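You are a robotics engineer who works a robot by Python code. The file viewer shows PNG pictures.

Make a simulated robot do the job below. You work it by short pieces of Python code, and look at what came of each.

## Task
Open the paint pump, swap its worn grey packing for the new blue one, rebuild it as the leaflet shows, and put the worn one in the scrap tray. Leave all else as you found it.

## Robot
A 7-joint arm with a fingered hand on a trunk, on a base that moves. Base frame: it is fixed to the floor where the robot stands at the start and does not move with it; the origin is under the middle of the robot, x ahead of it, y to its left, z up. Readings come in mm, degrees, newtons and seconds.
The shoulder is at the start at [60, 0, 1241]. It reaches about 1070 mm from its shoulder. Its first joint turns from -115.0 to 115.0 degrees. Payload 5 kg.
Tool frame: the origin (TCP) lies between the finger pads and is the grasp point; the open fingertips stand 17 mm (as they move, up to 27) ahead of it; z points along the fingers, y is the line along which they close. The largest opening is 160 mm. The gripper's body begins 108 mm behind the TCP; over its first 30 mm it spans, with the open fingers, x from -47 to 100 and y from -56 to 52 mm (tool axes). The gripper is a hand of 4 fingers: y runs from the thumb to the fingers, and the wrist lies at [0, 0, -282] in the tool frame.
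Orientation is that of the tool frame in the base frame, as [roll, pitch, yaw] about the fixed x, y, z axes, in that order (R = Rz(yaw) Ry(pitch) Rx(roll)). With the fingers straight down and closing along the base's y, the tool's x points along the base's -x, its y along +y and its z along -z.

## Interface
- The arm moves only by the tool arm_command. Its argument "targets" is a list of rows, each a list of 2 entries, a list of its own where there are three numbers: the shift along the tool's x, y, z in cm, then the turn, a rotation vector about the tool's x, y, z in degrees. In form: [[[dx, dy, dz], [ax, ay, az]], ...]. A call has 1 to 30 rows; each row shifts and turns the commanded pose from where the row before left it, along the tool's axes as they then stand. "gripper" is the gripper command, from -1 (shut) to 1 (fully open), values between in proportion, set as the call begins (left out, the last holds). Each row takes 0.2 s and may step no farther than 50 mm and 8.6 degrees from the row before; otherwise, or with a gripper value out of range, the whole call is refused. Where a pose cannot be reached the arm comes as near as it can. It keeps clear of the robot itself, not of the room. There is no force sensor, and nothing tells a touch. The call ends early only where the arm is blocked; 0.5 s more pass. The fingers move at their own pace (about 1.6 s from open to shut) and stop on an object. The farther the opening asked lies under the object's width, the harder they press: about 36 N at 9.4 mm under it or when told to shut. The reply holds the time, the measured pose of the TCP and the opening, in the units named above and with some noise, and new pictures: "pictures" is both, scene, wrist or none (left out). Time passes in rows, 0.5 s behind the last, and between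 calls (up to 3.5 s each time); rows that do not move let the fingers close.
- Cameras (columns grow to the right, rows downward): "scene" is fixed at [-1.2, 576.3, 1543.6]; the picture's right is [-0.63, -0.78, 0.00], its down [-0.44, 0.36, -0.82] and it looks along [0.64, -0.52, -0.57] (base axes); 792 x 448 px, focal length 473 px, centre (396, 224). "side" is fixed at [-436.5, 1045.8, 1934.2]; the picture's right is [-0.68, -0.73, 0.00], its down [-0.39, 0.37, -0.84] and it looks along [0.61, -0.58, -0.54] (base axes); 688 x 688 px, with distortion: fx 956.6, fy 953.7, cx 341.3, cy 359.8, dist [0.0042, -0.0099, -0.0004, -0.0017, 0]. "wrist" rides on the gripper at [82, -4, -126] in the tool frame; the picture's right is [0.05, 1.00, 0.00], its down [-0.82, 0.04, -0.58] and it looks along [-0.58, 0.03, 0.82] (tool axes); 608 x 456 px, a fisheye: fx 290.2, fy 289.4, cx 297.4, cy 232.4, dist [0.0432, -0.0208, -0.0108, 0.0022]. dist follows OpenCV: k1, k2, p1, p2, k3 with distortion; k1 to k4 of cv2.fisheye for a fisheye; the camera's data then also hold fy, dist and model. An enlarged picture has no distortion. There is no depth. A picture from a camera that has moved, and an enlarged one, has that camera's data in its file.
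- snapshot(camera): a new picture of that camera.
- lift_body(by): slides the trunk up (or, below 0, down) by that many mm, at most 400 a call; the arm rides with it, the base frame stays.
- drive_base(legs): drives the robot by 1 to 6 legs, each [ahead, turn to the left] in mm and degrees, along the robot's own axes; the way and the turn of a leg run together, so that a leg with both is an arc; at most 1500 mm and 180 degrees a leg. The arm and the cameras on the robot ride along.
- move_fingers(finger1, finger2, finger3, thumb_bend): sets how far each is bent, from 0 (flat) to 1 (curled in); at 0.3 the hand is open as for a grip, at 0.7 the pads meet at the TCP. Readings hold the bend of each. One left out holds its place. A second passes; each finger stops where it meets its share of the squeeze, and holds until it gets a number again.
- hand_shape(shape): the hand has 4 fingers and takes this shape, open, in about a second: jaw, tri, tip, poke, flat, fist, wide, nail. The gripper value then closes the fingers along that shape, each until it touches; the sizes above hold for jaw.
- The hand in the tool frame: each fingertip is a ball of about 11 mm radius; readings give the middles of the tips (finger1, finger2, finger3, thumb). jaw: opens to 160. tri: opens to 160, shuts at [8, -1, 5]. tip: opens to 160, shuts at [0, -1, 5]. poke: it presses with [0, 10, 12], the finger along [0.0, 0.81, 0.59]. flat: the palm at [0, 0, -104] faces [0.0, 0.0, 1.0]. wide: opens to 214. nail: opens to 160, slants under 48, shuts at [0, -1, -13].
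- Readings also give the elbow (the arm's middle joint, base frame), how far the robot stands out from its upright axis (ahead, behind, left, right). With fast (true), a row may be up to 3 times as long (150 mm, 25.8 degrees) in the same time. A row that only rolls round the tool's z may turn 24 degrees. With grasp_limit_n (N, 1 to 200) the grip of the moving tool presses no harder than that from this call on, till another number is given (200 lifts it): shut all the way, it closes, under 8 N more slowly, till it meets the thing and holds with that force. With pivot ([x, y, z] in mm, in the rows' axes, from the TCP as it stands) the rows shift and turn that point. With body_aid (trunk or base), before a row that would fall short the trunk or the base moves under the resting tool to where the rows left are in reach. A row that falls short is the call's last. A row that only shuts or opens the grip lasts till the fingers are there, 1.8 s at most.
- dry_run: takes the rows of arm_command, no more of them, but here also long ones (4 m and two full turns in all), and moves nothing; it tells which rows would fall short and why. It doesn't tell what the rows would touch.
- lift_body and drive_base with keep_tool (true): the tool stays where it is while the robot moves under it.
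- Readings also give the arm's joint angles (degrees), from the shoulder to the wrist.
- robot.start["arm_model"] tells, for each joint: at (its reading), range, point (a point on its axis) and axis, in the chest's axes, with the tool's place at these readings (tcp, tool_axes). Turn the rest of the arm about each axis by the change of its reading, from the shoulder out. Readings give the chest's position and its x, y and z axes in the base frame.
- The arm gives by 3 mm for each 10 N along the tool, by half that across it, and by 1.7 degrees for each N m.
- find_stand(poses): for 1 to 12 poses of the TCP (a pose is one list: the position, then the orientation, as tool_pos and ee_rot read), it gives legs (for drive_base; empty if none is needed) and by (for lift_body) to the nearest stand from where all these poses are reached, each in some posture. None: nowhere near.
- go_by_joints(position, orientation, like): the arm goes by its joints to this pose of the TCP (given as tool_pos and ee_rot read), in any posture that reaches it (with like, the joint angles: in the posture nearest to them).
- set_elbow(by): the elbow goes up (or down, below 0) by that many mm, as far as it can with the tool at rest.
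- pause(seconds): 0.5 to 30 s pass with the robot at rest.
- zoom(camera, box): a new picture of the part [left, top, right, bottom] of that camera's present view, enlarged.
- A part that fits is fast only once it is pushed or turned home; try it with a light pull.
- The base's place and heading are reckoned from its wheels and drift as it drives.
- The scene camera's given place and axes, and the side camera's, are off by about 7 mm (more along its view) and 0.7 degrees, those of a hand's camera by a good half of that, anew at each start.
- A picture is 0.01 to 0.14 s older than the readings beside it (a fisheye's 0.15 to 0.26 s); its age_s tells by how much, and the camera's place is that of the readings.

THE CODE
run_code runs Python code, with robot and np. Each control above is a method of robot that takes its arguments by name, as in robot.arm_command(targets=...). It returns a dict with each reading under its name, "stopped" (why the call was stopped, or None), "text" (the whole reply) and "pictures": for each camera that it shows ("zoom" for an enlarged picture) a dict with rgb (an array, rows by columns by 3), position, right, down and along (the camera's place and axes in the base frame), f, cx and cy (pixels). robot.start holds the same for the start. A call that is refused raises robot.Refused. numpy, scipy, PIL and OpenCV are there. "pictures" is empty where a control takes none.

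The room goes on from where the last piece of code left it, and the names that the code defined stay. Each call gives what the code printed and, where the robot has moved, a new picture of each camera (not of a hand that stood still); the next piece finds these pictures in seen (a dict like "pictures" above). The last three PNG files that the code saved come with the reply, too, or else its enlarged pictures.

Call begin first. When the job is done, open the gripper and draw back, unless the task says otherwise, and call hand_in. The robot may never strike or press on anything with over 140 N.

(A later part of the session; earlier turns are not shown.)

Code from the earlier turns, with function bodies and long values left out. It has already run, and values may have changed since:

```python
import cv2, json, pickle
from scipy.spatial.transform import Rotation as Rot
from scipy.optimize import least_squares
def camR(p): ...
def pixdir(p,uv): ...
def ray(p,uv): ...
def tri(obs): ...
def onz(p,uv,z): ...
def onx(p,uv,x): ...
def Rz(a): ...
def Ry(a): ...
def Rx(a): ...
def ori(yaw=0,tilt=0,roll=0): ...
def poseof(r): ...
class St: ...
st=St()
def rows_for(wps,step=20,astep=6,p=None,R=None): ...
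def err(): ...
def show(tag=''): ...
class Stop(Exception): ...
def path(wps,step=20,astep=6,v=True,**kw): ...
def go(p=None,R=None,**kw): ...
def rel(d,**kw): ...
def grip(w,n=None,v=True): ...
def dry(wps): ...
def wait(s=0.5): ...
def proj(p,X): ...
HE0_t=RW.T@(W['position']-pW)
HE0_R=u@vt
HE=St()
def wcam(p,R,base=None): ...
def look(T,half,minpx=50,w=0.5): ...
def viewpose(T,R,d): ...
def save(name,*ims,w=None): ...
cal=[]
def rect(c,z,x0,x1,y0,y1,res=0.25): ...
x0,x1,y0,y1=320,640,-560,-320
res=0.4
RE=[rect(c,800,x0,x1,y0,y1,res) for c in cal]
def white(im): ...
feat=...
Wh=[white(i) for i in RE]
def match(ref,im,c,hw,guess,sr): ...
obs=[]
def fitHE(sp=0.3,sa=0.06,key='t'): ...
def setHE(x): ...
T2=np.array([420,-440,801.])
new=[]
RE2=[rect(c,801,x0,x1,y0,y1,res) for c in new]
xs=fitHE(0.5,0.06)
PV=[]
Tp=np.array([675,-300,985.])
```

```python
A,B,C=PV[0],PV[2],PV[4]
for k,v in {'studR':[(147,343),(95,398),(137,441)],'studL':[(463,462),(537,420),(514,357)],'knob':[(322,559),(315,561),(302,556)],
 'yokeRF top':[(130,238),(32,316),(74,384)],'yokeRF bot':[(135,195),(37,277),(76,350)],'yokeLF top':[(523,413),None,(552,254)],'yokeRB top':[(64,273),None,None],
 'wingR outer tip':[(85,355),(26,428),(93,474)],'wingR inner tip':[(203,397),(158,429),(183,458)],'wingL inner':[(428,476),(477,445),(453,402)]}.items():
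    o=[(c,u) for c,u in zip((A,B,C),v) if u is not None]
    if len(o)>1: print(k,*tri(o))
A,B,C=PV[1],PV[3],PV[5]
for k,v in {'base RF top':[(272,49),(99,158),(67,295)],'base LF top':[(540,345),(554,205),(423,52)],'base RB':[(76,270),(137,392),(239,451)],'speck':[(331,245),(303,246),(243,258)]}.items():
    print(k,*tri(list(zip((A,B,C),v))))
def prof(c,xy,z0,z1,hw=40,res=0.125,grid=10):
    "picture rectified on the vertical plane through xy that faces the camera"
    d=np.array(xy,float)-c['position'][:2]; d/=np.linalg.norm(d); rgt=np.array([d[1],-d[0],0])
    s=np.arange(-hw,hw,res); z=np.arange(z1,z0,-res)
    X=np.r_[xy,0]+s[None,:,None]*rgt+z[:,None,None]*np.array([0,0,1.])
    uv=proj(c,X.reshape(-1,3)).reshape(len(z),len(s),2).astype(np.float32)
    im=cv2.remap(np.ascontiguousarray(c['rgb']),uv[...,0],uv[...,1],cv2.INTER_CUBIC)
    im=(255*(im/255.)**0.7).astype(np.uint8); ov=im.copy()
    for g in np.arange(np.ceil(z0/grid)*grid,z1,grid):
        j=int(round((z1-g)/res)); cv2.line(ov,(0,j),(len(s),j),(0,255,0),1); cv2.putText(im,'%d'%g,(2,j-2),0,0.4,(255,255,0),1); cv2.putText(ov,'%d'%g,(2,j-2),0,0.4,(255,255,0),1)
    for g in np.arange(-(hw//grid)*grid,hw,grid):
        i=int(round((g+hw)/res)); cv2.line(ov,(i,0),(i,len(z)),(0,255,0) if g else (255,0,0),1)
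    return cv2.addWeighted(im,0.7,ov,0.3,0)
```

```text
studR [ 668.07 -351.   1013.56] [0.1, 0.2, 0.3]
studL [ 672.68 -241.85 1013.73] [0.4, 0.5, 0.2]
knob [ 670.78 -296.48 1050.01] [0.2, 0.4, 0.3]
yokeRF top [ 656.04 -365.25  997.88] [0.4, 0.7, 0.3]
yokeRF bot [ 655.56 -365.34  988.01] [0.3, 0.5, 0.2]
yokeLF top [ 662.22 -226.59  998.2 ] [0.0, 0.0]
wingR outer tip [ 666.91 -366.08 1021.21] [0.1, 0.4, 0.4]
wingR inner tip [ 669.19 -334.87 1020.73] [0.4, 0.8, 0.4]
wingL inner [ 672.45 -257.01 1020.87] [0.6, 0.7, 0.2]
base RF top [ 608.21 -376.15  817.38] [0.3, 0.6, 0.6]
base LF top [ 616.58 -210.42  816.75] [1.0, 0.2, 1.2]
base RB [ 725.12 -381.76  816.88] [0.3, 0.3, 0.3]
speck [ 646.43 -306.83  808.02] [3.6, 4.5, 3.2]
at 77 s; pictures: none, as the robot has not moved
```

```python
AX=np.array([670.4,-296.4]); SR=np.array([668.07,-351.0]); SL=np.array([672.7,-241.85])
def circ(xy,z,r,n=120,R=None):
    t=np.linspace(0,2*np.pi,n); v=np.c_[r*np.cos(t),r*np.sin(t),0*t]
    if R is not None: v=v@R.T
    return v+np.r_[xy[0],xy[1],z]
def over(c,curves,sc=1,gam=0.7,col=(0,255,0),flip=False):
    im=cv2.resize(np.ascontiguousarray(c['rgb']),None,fx=sc,fy=sc,interpolation=cv2.INTER_CUBIC); im=(255*(im/255.)**gam).astype(np.uint8)
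    for X in curves:
        uv=(proj(c,X)+0.5)*sc-0.5
        for u,v in uv:
            if 0<=u<im.shape[1]-1 and 0<=v<im.shape[0]-1:
                if len(uv)==1: cv2.drawMarker(im,(int(round(u)),int(round(v))),(255,0,255),0,9,1)
                else: im[int(round(v)),int(round(u))]=col
    return im[::-1,::-1] if flip else im
save('a',prof(PV[2],AX,935,1055,hw=78,res=0.12))
cur=[circ(AX,1050,13),circ(AX,1044,18),circ(AX,1018,18),circ(AX,1001,11.5),circ(AX,1001,19),circ(AX,962,22),circ(AX,952,22),circ(AX,984,20),circ(SR,998,8),circ(SR,1009,8),circ(SL,998,8),circ(SL,1009,8)]
save('b',over(PV[2],cur,1.5,flip=True),over(PV[3],[circ(AX,817,24),circ(AX,824,24),circ(SR,817,4),circ(SL,817,4)],1.5,flip=True))
```

```text
at 77 s; pictures: a.png, b.png
```

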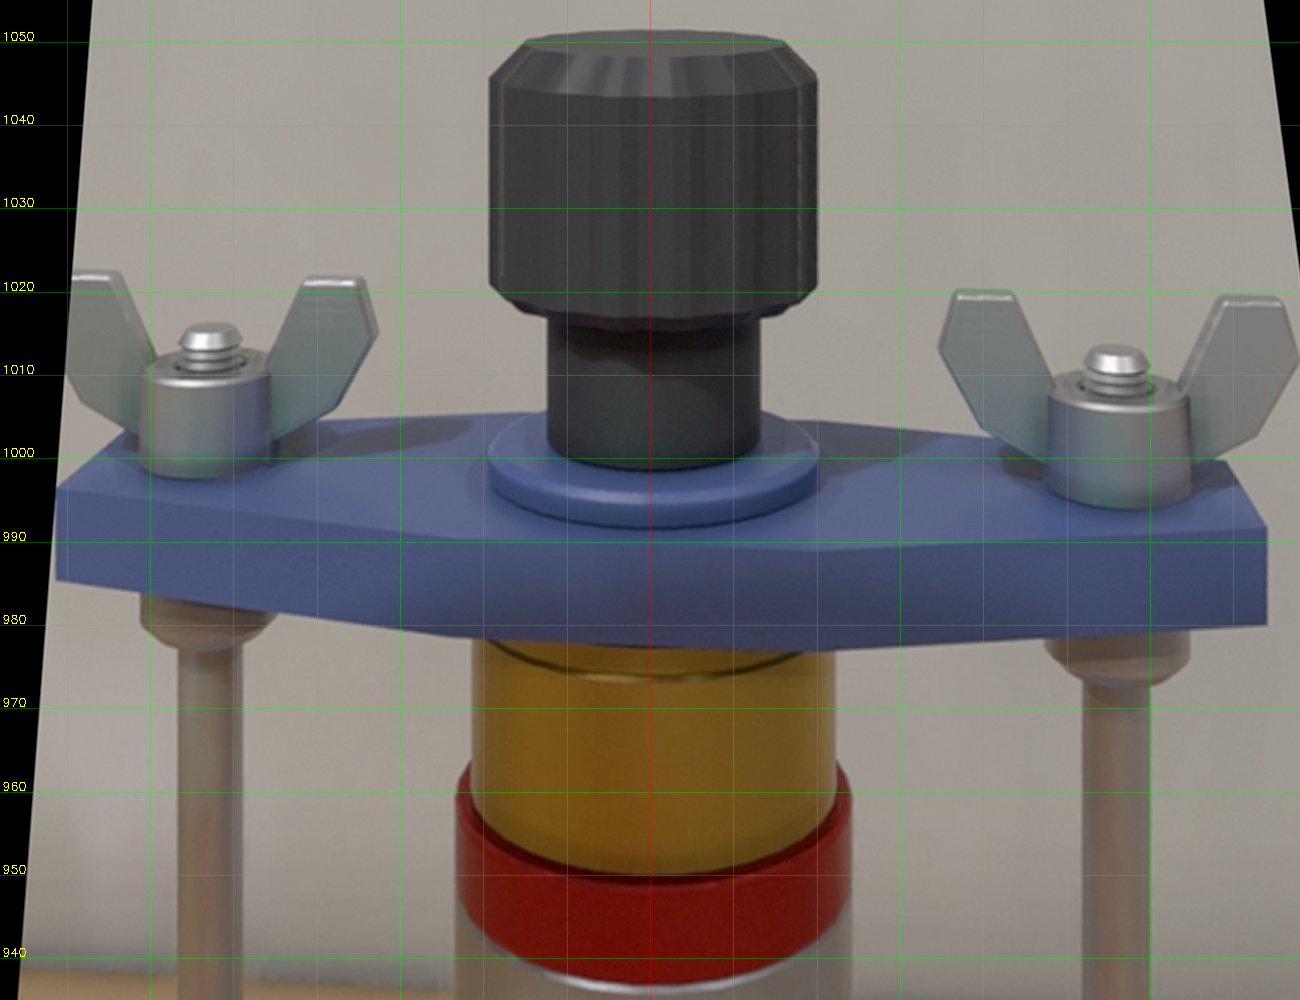

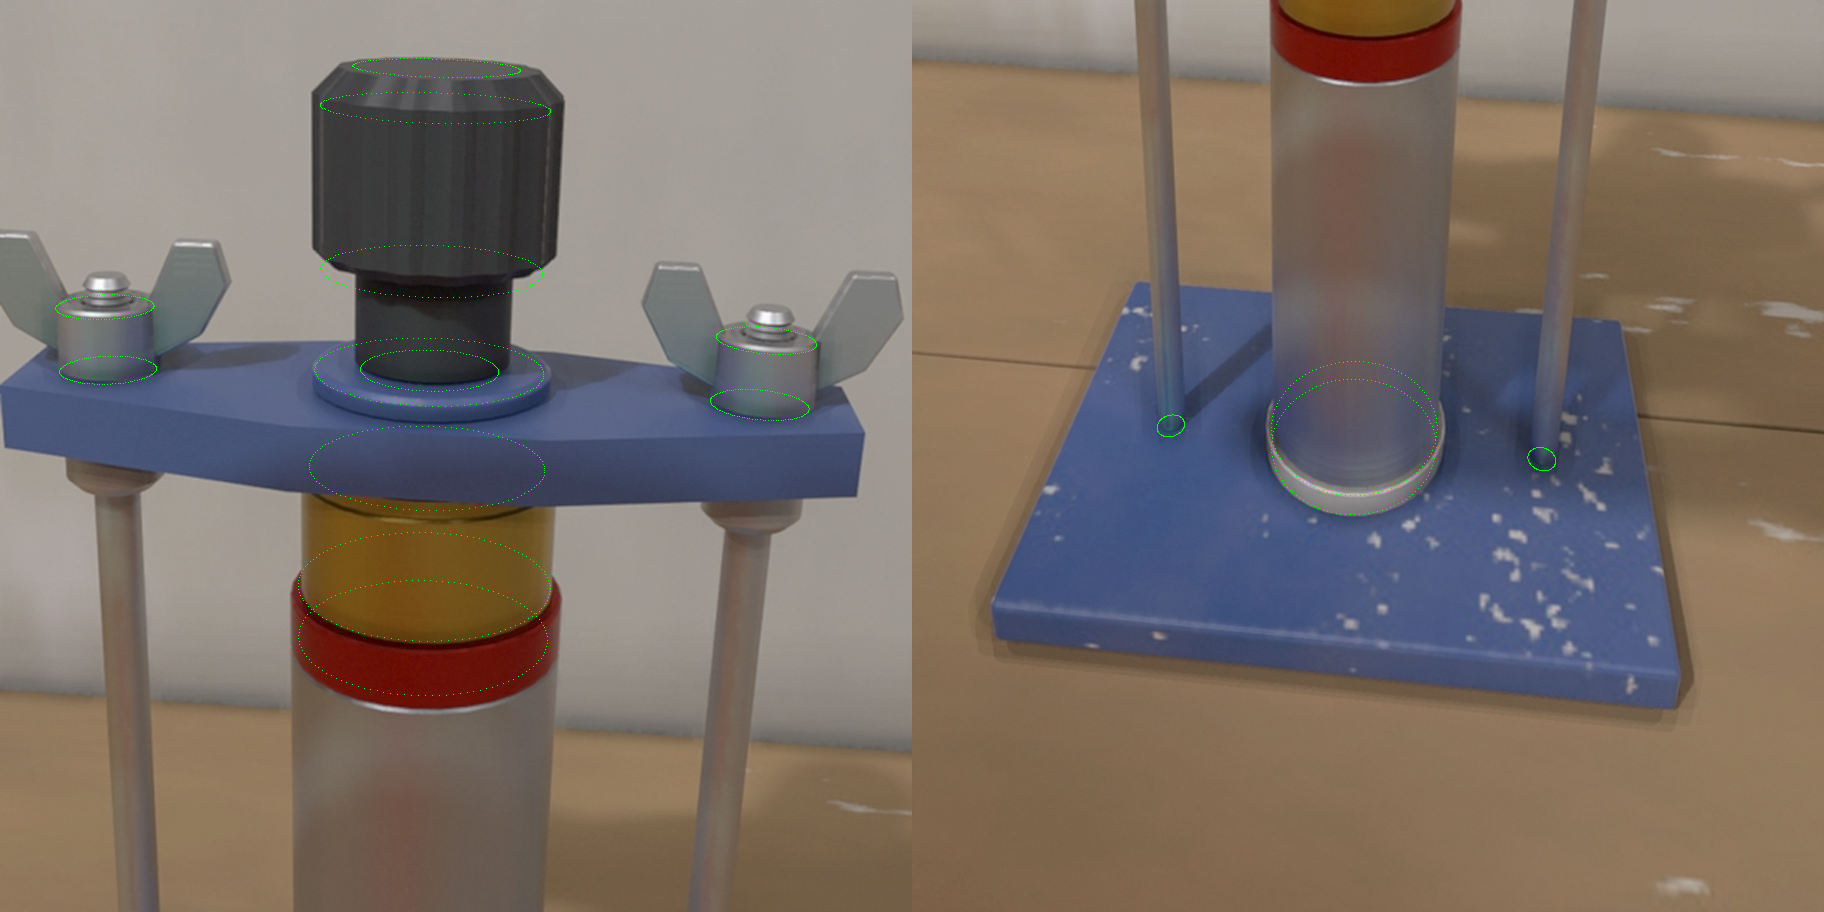

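```python
go((500,-150,1050),ori(0,0,0),step=30,astep=8)
MV={}
def ml(name,T,half,w=0.5): MV.setdefault(name,[]).append(look(T,half,w=w))
PEG=np.array([620,63,810.]); WR=np.array([493,354,808.]); BL=np.array([405,246,810.])
go((560,60,900),ori(0,0,0),step=30,astep=8); ml('peg',PEG,40)
go((520,200,930),ori(0,0,0),step=30,astep=8); ml('peg',PEG,40); ml('wr',WR,40,0); ml('bl',BL,40,0); 
full=robot.snapshot(camera='wrist')['pictures']['wrist']
go((460,340,880),ori(20,0,0),step=30,astep=8); ml('wr',WR,40); ml('bl',BL,40,0)
go((400,240,870),ori(20,0,0),step=30,astep=8); ml('bl',BL,40); ml('wr',WR,40,0)
save('a',*MV['peg'],full); save('b',*MV['wr']); save('c',*MV['bl'])
```

```text
pos [ 498.5 -152.3 1050.2] e [-1.5 -2.3  0.2] a [ 0.  -0.2  0.3] w 159.8 q [35, 20, 18, 117, -22, 50, -115] elb [209, -89, 1589] 
 pos [562.7  58.6 900.8] e [ 2.7 -1.4  0.8] a [ 0.1  0.1 -0. ] w 159.8 q [5, 42, 14, 110, -28, 35, -77] elb [345, -13, 1504] 
 pos [521.1 198.1 930.1] e [ 1.1 -1.9  0.1] a [-0.  -0.1 -0. ] w 159.8 q [-11, 38, 15, 112, -27, 37, -62] elb [316, 59, 1527] 
 pos [461.8 339.1 880.2] e [ 1.8 -0.9  0.2] a [-0.15 -0.16  0.1 ] w 159.8 q [-27, 46, 17, 107, -33, 35, -60] elb [331, 146, 1481] 
 pos [401.5 236.9 870.5] e [ 1.5 -3.1  0.5] a [ 0.23 -0.34  0.1 ] w 159.8 q [-23, 39, 13, 126, -34, 20, -54] elb [308, 113, 1515]
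at 87 s; pictures: scene, wrist, side, a.png, b.png, c.png
```

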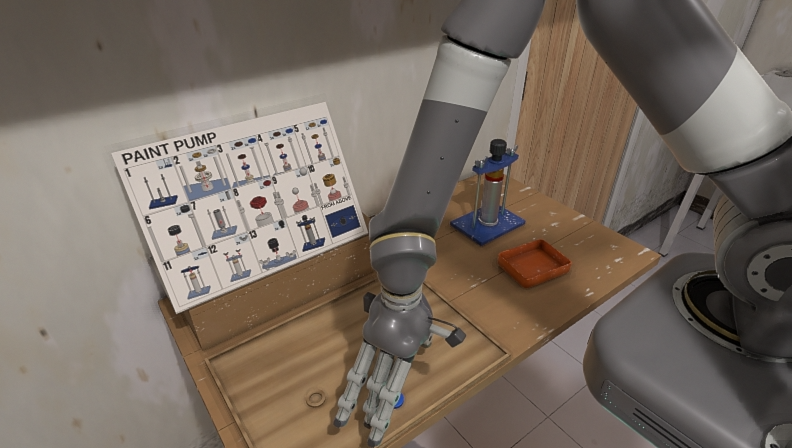

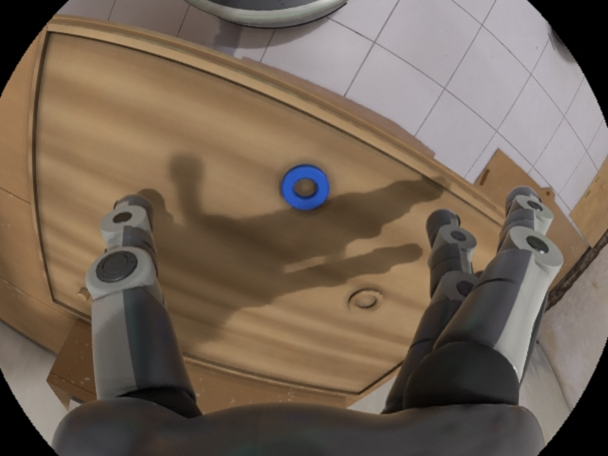

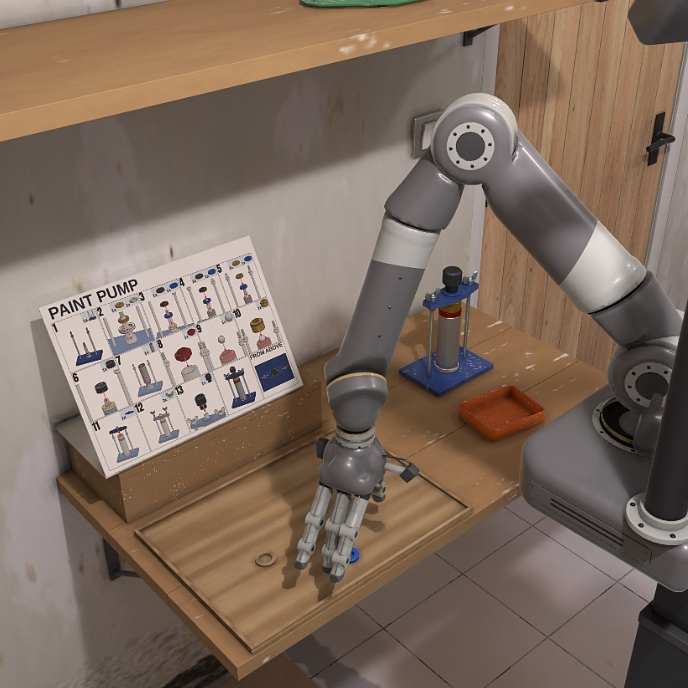

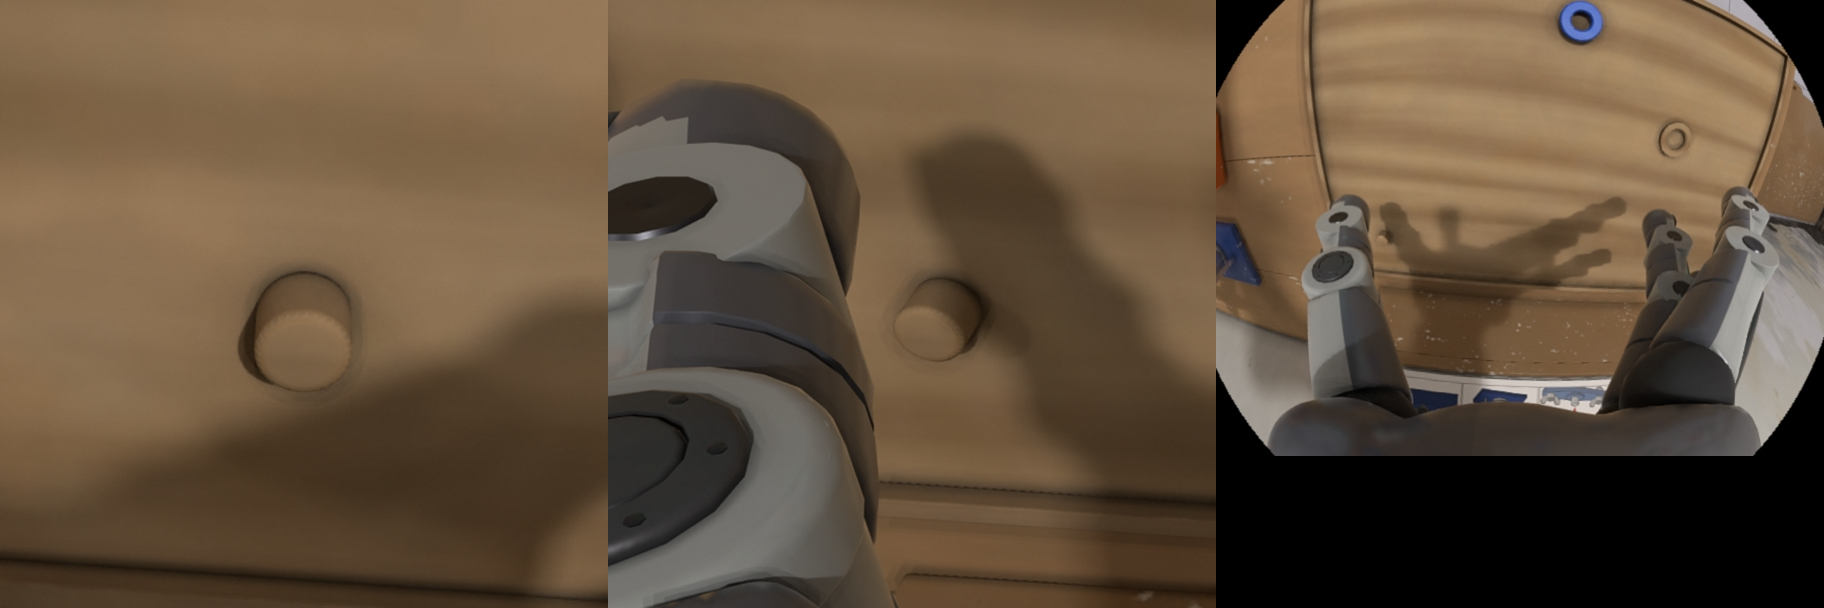

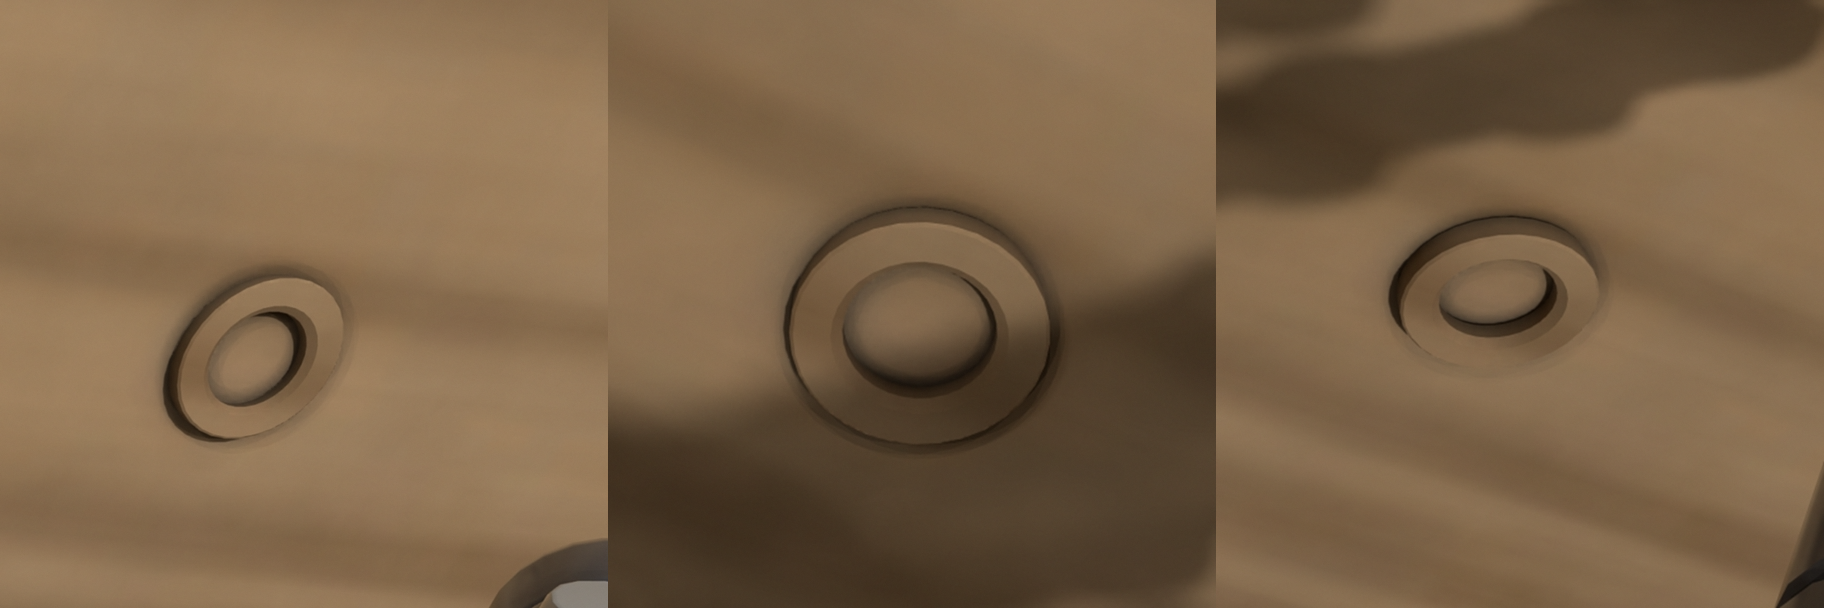

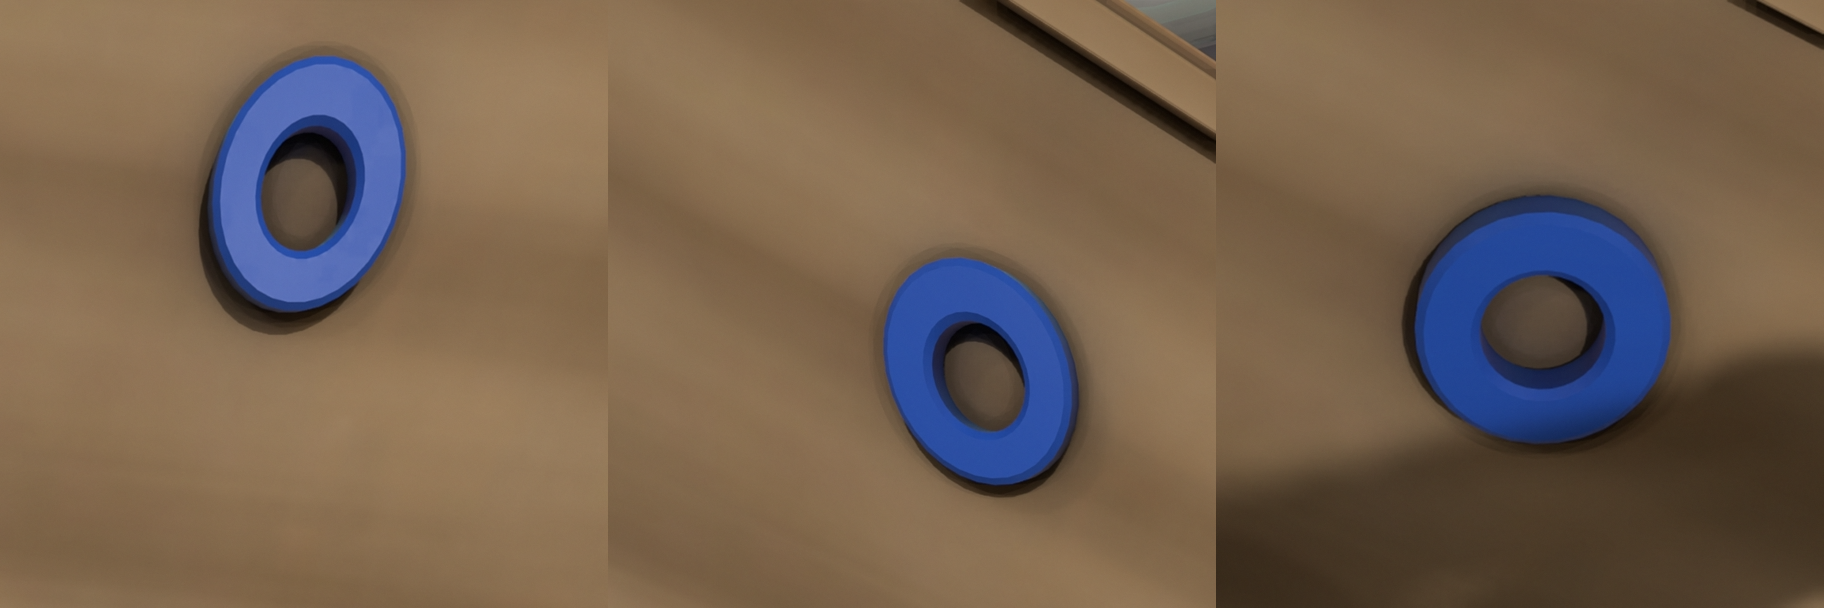

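```python
from scipy.ndimage import map_coordinates
def _lab(c):
    if '_lab' not in c:
        im=(255*(c['rgb']/255.)**0.7).astype(np.float32)
        c['_lab']=cv2.GaussianBlur(im,(0,0),0.9)
    return c['_lab']
def edges(c,X,k,thr=1.2):
    uv=proj(c,X); t=np.gradient(uv,axis=0); t/=np.linalg.norm(t,axis=1)[:,None]+1e-9; n=np.c_[-t[:,1],t[:,0]]
    s=np.arange(-k,k+.01,0.5); P=uv[:,None]+s[None,:,None]*n[:,None]; im=_lab(c)
    V=np.stack([map_coordinates(im[...,i],[P[...,1],P[...,0]],order=1,mode='nearest') for i in range(3)],-1)
    g=np.linalg.norm(np.gradient(V,0.5,axis=1),axis=-1); j=(g*(1-0.3*(s/k)**2)).argmax(1); i=np.arange(len(uv))
    ok=(g[i,j]>thr)&(j>0)&(j<len(s)-1)&(uv.min(1)>3)&(uv[:,0]<im.shape[1]-3)&(uv[:,1]<im.shape[0]-3)
    jj=np.clip(j,1,len(s)-2); a,b,d=g[i,jj-1],g[i,jj],g[i,jj+1]; off=np.clip(0.5*(a-d)/np.minimum(a-2*b+d,-1e-6),-1,1)*0.5
    return uv+(s[j]+off)[:,None]*n,n,ok
def edgefit(model,x0,sd,ks=(10,6,4,3,2.5),v=True):
    "model(x)-> list of (cam,points); sd prior"
    x0=np.array(x0,float); x=x0.copy(); sd=np.array(sd,float)
    for k in ks:
        E=[edges(c,X,k) for c,X in model(x)]
        def f(x): return np.concatenate([(((proj(c,X)-e)*n).sum(1))[ok] for (c,X),(e,n,ok) in zip(model(x),E)]+[(x-x0)/sd*0.3])
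        s=least_squares(f,x,loss='cauchy',f_scale=max(0.5,k/6),x_scale=np.minimum(sd,1)); x=s.x
    r=f(x)[:-len(x)]
    if v: print('fit',x,'inl %d/%d'%((abs(r)<1).sum(),sum(len(e[2]) for e in E)),'med %.2f'%np.median(abs(r)))
    return x
def arc(c,xy,z,r,a0=-180,a1=180,n=60,R=None):
    "angles from the side that faces the camera"
    d=c['position'][:2]-np.array(xy[:2]); a=np.arctan2(d[1],d[0])+np.radians(np.linspace(a0,a1,n))
    v=np.c_[r*np.cos(a),r*np.sin(a),0*a]
    if R is not None: v=v@R.T
    return v+np.r_[xy[0],xy[1],z]
b=MV['bl']; X,e=tri([(b[0],(310,185)),(b[1],(372,371)),(b[2],(327,333))]); print(X,e)
m=lambda x:[(c,circ(x[:2],x[2],r)) for c in b for r in (x[3],x[4])]
xb=edgefit(m,[*X,16.5,9.5],[3,3,3,2,2],ks=(4,3,2))
w=MV['wr']; Xw,e=tri([(w[0],(261,358)),(w[1],(312,333)),(w[2],(285,300))]); print(Xw,e)
g=MV['peg']; Xg,e=tri([(g[0],(303,350)),(g[1],(319,333))]); print(Xg,e)
save('a',*[over(c,[circ(xb[:2],xb[2],xb[3]),circ(xb[:2],xb[2],xb[4]),arc(c,xb[:2],xb[2]-7,17.5,-80,80)]) for c in b])
save('b',over(w[1],[circ(Xw,Xw[2],17.5),circ(Xw,Xw[2],10),circ(Xw,Xw[2]-5,17.5)]),*[over(c,[circ(Xg,Xg[2],6.5),circ(Xg,Xg[2]-10,6.5)]) for c in g])
```

```text
[403.33 248.81 814.22] [0.3, 0.7, 0.7]
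fit [403.51 248.68 815.59  16.28   9.05] inl 378/720 med 0.71
[493.83 354.75 811.2 ] [0.4, 0.1, 0.5]
[621.    62.54 819.14] [0.1, 0.1]
at 87 s; pictures: a.png, b.png
```

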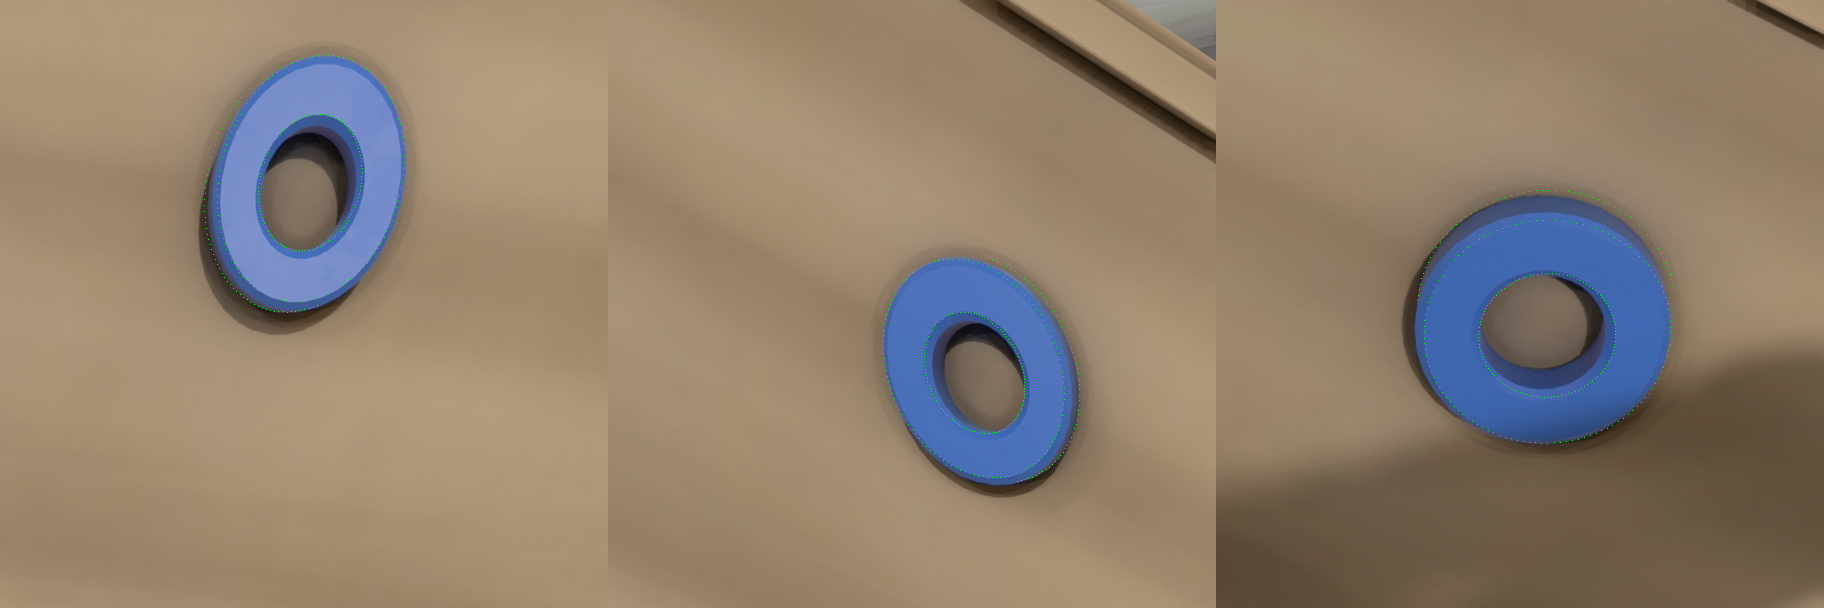

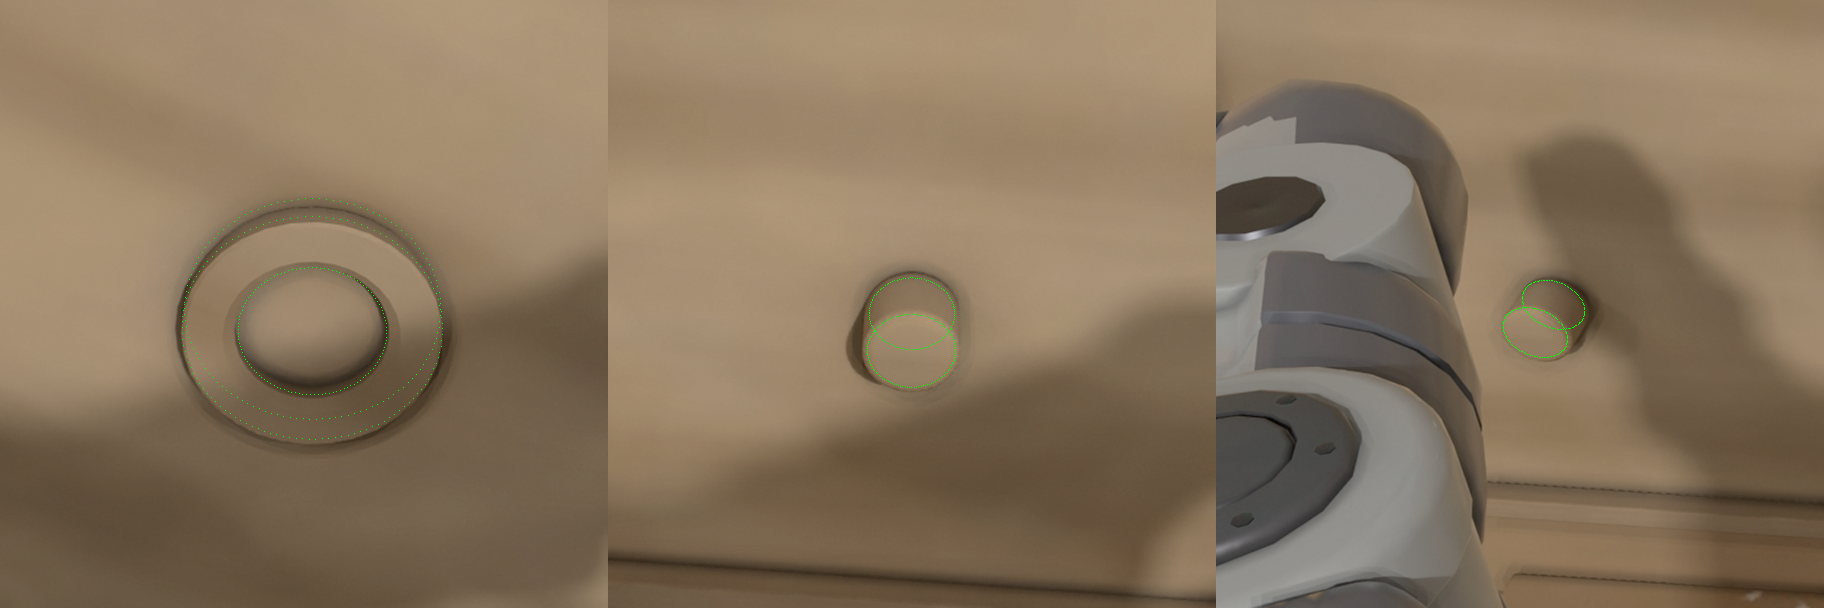

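```python
go((480,150,950),ori(0,0,0),step=30,astep=8)
def toolview(c,y0=-80,y1=80,z0=-90,z1=30,res=0.2,x=0):
    ys=np.arange(y0,y1,res); zs=np.arange(z0,z1,res)
    X=np.stack([np.full((len(zs),len(ys)),x),ys[None,:]+0*zs[:,None],zs[:,None]+0*ys[None,:]],-1).reshape(-1,3)
    uv=proj(c,X@c['tR'].T+c['tp']).reshape(len(zs),len(ys),2).astype(np.float32)
    im=cv2.remap(np.ascontiguousarray(c['rgb']),uv[...,0],uv[...,1],cv2.INTER_CUBIC); im=(255*(im/255.)**0.7).astype(np.uint8); ov=im.copy()
    for g in np.arange(z0,z1,10):
        j=int(round((g-z0)/res)); cv2.line(ov,(0,j),(len(ys),j),(0,255,0) if g else (255,0,0),1); cv2.putText(im,'%d'%g,(2,j-2),0,0.4,(255,255,0),1)
    for g in np.arange(y0,y1,10):
        i=int(round((g-y0)/res)); cv2.line(ov,(i,0),(i,len(zs)),(0,255,0) if g else (255,0,0),1)
    for f in np.array(st.r['fingertips'])[[1,3]]: cv2.circle(ov,(int((f[1]-y0)/res),int((f[2]-z0)/res)),int(11/res),(255,0,255),1)
    return cv2.addWeighted(im,0.65,ov,0.35,0)
def tw(v): 
    p,R=poseof(st.r); return p+R@np.array(v,float)
ims=[]
for sh,wd in [('tip',34),('nail',34),('tip',16),('nail',16)]:
    if sh!=st.r['shape']: st.r=robot.hand_shape(shape=sh)
    grip(wd); wait(1); c=look(tw((0,0,-15)),75); ims.append(toolview(c)); print(np.array(st.r['fingertips']).tolist())
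save('a',*ims[:2]); save('b',*ims[2:])
z=robot.zoom(camera='side',box=[310,380,440,510])['pictures']['zoom']; save('c',z)
```

```text
pos [480.8 149.7 952.7] e [ 0.8 -0.3  2.7] a [ 0.3 -0.  -0.1] w 159.8 q [-4, 30, 18, 122, -26, 34, -64] elb [286, 26, 1558] 
grip 34 -> 33.8 [[0.5, 24.7, 6.1], [0.8, -29.3, 3.1]] [ 1.  -0.7  2.6]
[[30.0, 123.7, -13.7], [0.0, 27.1, 6.3], [-29.6, 122.2, -13.4], [0.2, -29.0, 4.2]]
grip 34 -> 34.5 [[-0.1, 26.9, -12.1], [0.2, -29.7, -12.8]] [ 1.  -0.7  2.6]
[[29.8, 123.4, -13.6], [-0.1, 26.9, -12.1], [-30.3, 124.8, -14.4], [0.2, -30.6, -13.4]]
grip 16 -> 15.9 [[0.4, 17.7, 7.2], [0.2, -21.5, 3.7]] [ 1.  -0.7  2.6]
[[30.1, 123.1, -14.3], [-0.2, 17.8, 5.6], [-30.3, 124.8, -14.4], [0.2, -21.5, 3.7]]
grip 16 -> 15.6 [[-0.2, 16.0, -12.1], [0.0, -22.5, -14.1]] [ 1.  -0.7  2.6]
[[29.9, 121.7, -12.4], [0.3, 19.7, -12.2], [-29.5, 125.8, -15.3], [-0.5, -21.3, -14.7]]
at 110 s; pictures: scene, wrist, side, a.png, b.png, c.png
```

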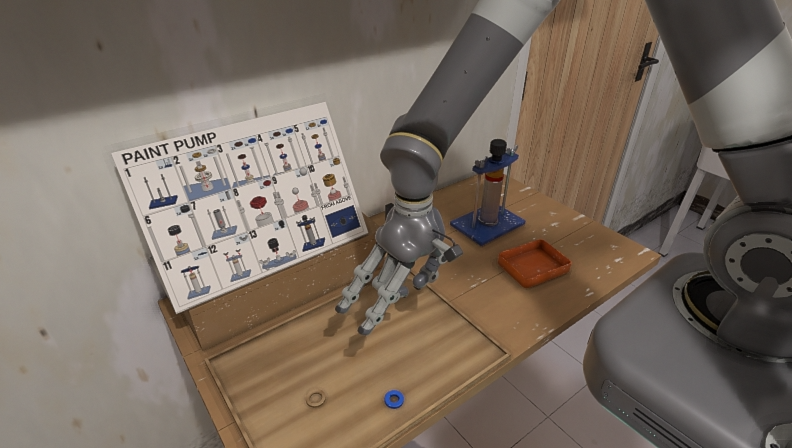

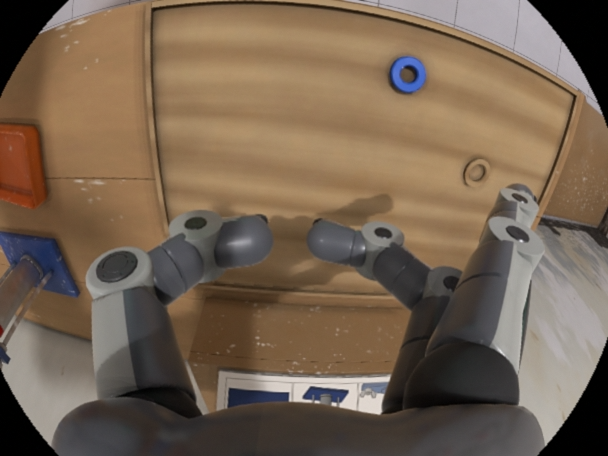

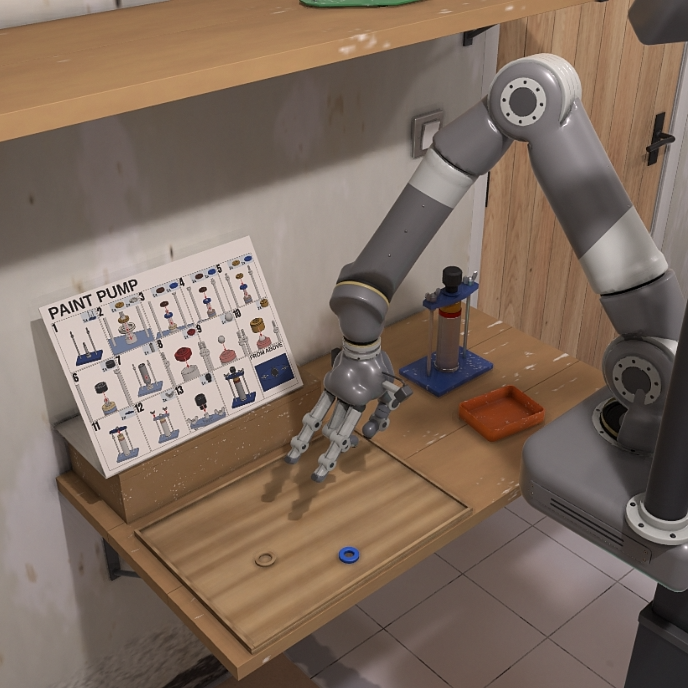

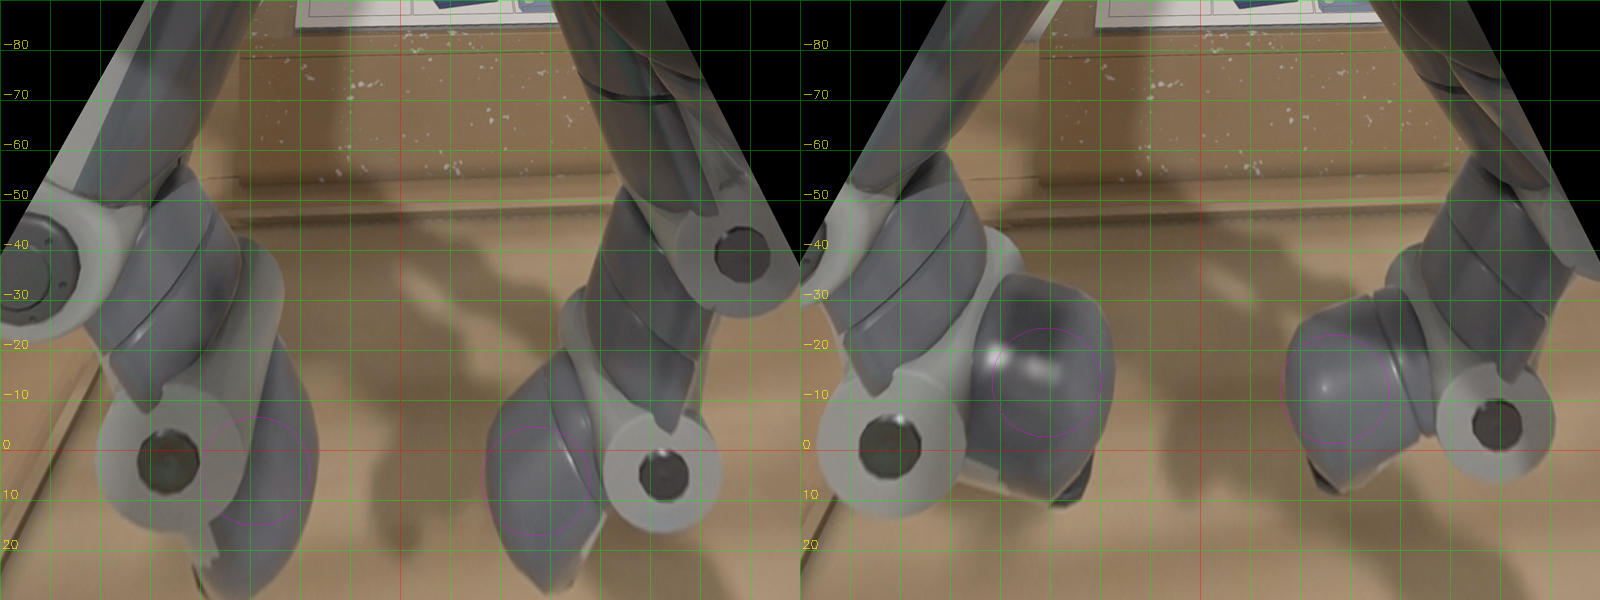

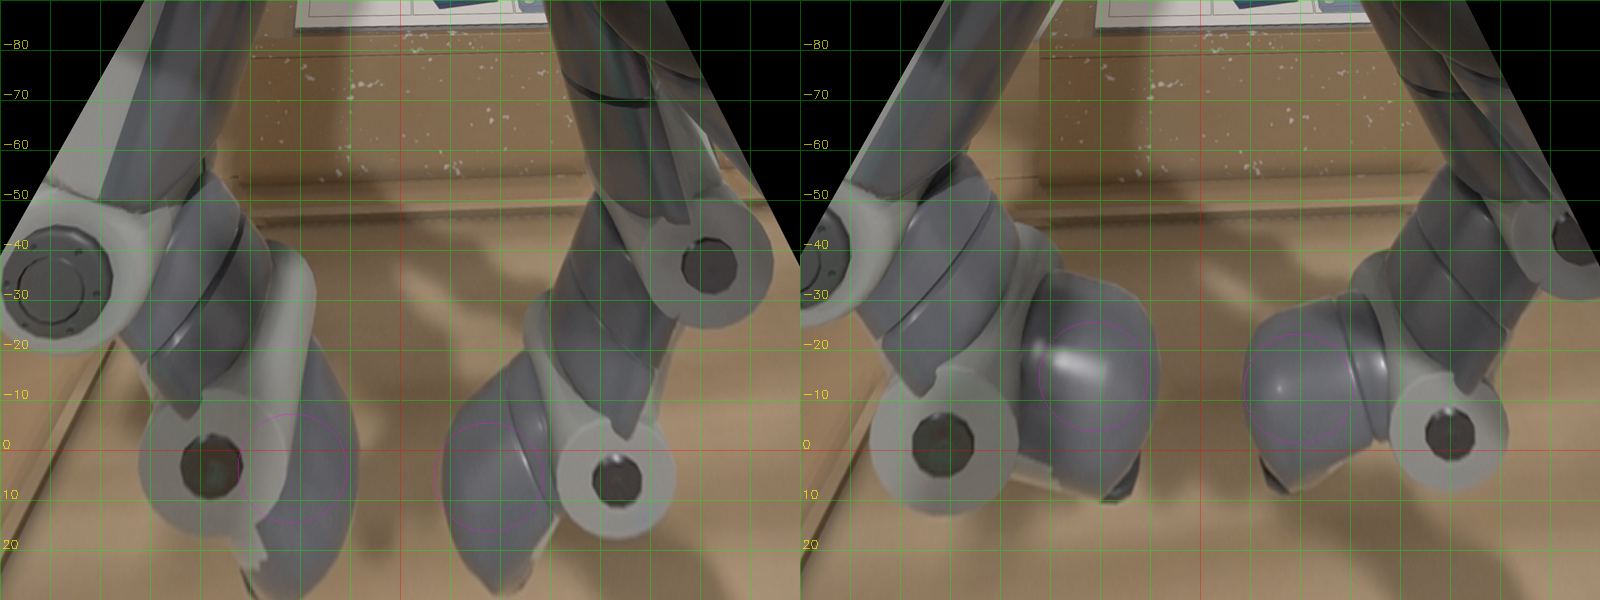

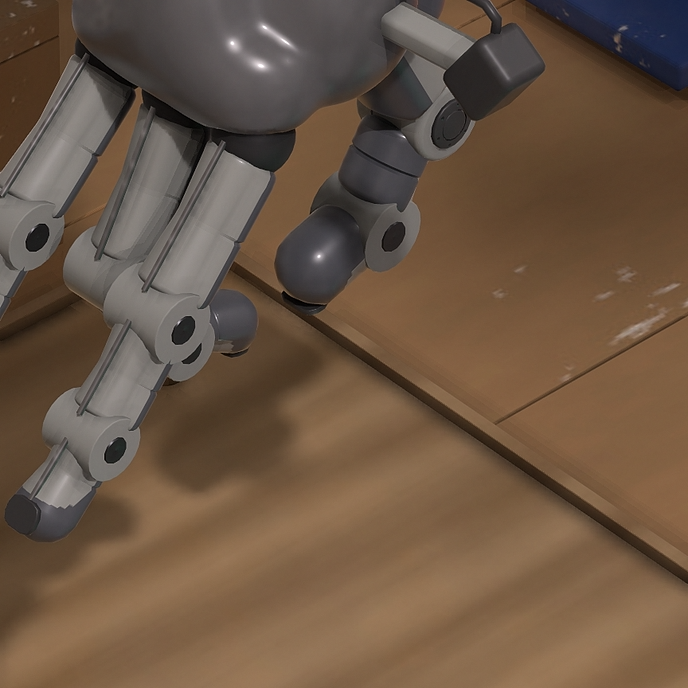

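```python
PY=-2.4   # yaw of the pump
st.r=robot.hand_shape(shape='tip'); grip(70)
def fine(p,R=None,n=2,tol=0.5,step=20,v=True):
    "go to p and take out the error of the reading"
    p=np.array(p,float); go(p,R,step=step,v=False)
    for i in range(n):
        e=poseof(st.r)[0]-p
        if np.linalg.norm(e)<tol: break
        rel(-e,v=False)
    if v: show('fine d=%s'%(poseof(st.r)[0]-p))
path([((500,50,1100),ori(0,0,30)),((600,-250,1110),ori(PY,0,90))],step=30,astep=8)
fine((*AX,1085),ori(PY,0,90))
c=look((*AX,1030),80)
KN=lambda xy,z0:[circ(xy,z0+49,15.5),circ(xy,z0+44.5,19.7),circ(xy,z0+20,19.7),circ(xy,z0,13)]
save('a',over(c,KN(AX,1001)+[circ(SL,1013.6,3),circ(SR,1013.6,3),circ(SL,1009,8),circ(AX,1001,19.5)],1.5))
print(st.r['text'])
```

```text
grip 70 -> 69.3 [[-0.4, 45.5, 5.7], [-0.6, -47.0, 4.2]] [ 1.  -0.7  2.7]
 pos [ 598.9 -252.7 1111.7] e [-1.1 -2.7  1.7] a [ 0.1 -0.  -0.2] w 69.6 q [22, 31, -5, 88, -17, 71, -44] elb [276, -89, 1553] 
fine d=[-1.   0.5 -0.9] pos [ 669.4 -295.9 1084.1] e [-0.6 -2.7 -0.3] a [ 0.09 -0.2  -0.  ] w 69.6 q [23, 45, -5, 69, -19, 78, -48] elb [334, -120, 1487] 
time: 120.8
tool_pos: [669.4, -295.9, 1084.1]
ee_rot: [179.8, -0.1, 87.6]
width: 69.6
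shape: tip
bend: [0.01, 0.53, 0.02, 0.53]
fingertips: [[29.9, 125.5, -14.9], [-0.4, 45.5, 5.7], [-30.1, 122.1, -12.9], [-0.1, -47.8, 4.5]]
joint angles: [23.2, 44.9, -4.6, 68.8, -18.6, 78.3, -47.7]
elbow: [334.1, -120.1, 1487.0]
trunk travel left (down, up): [-850.0, 140.0]
robot x, y, heading: [-1.9, -1.2, -0.1]
stands out: [811.0, 302.0, 345.0, 362.0]
chest position: [1.4, -0.6, 1241.3]
chest axes: [[1.0, 0.0, -0.0001], [0.0, 1.0, 0.0001], [0.0001, -0.0001, 1.0]]
at 121 s; pictures: scene, wrist, side, a.png
```

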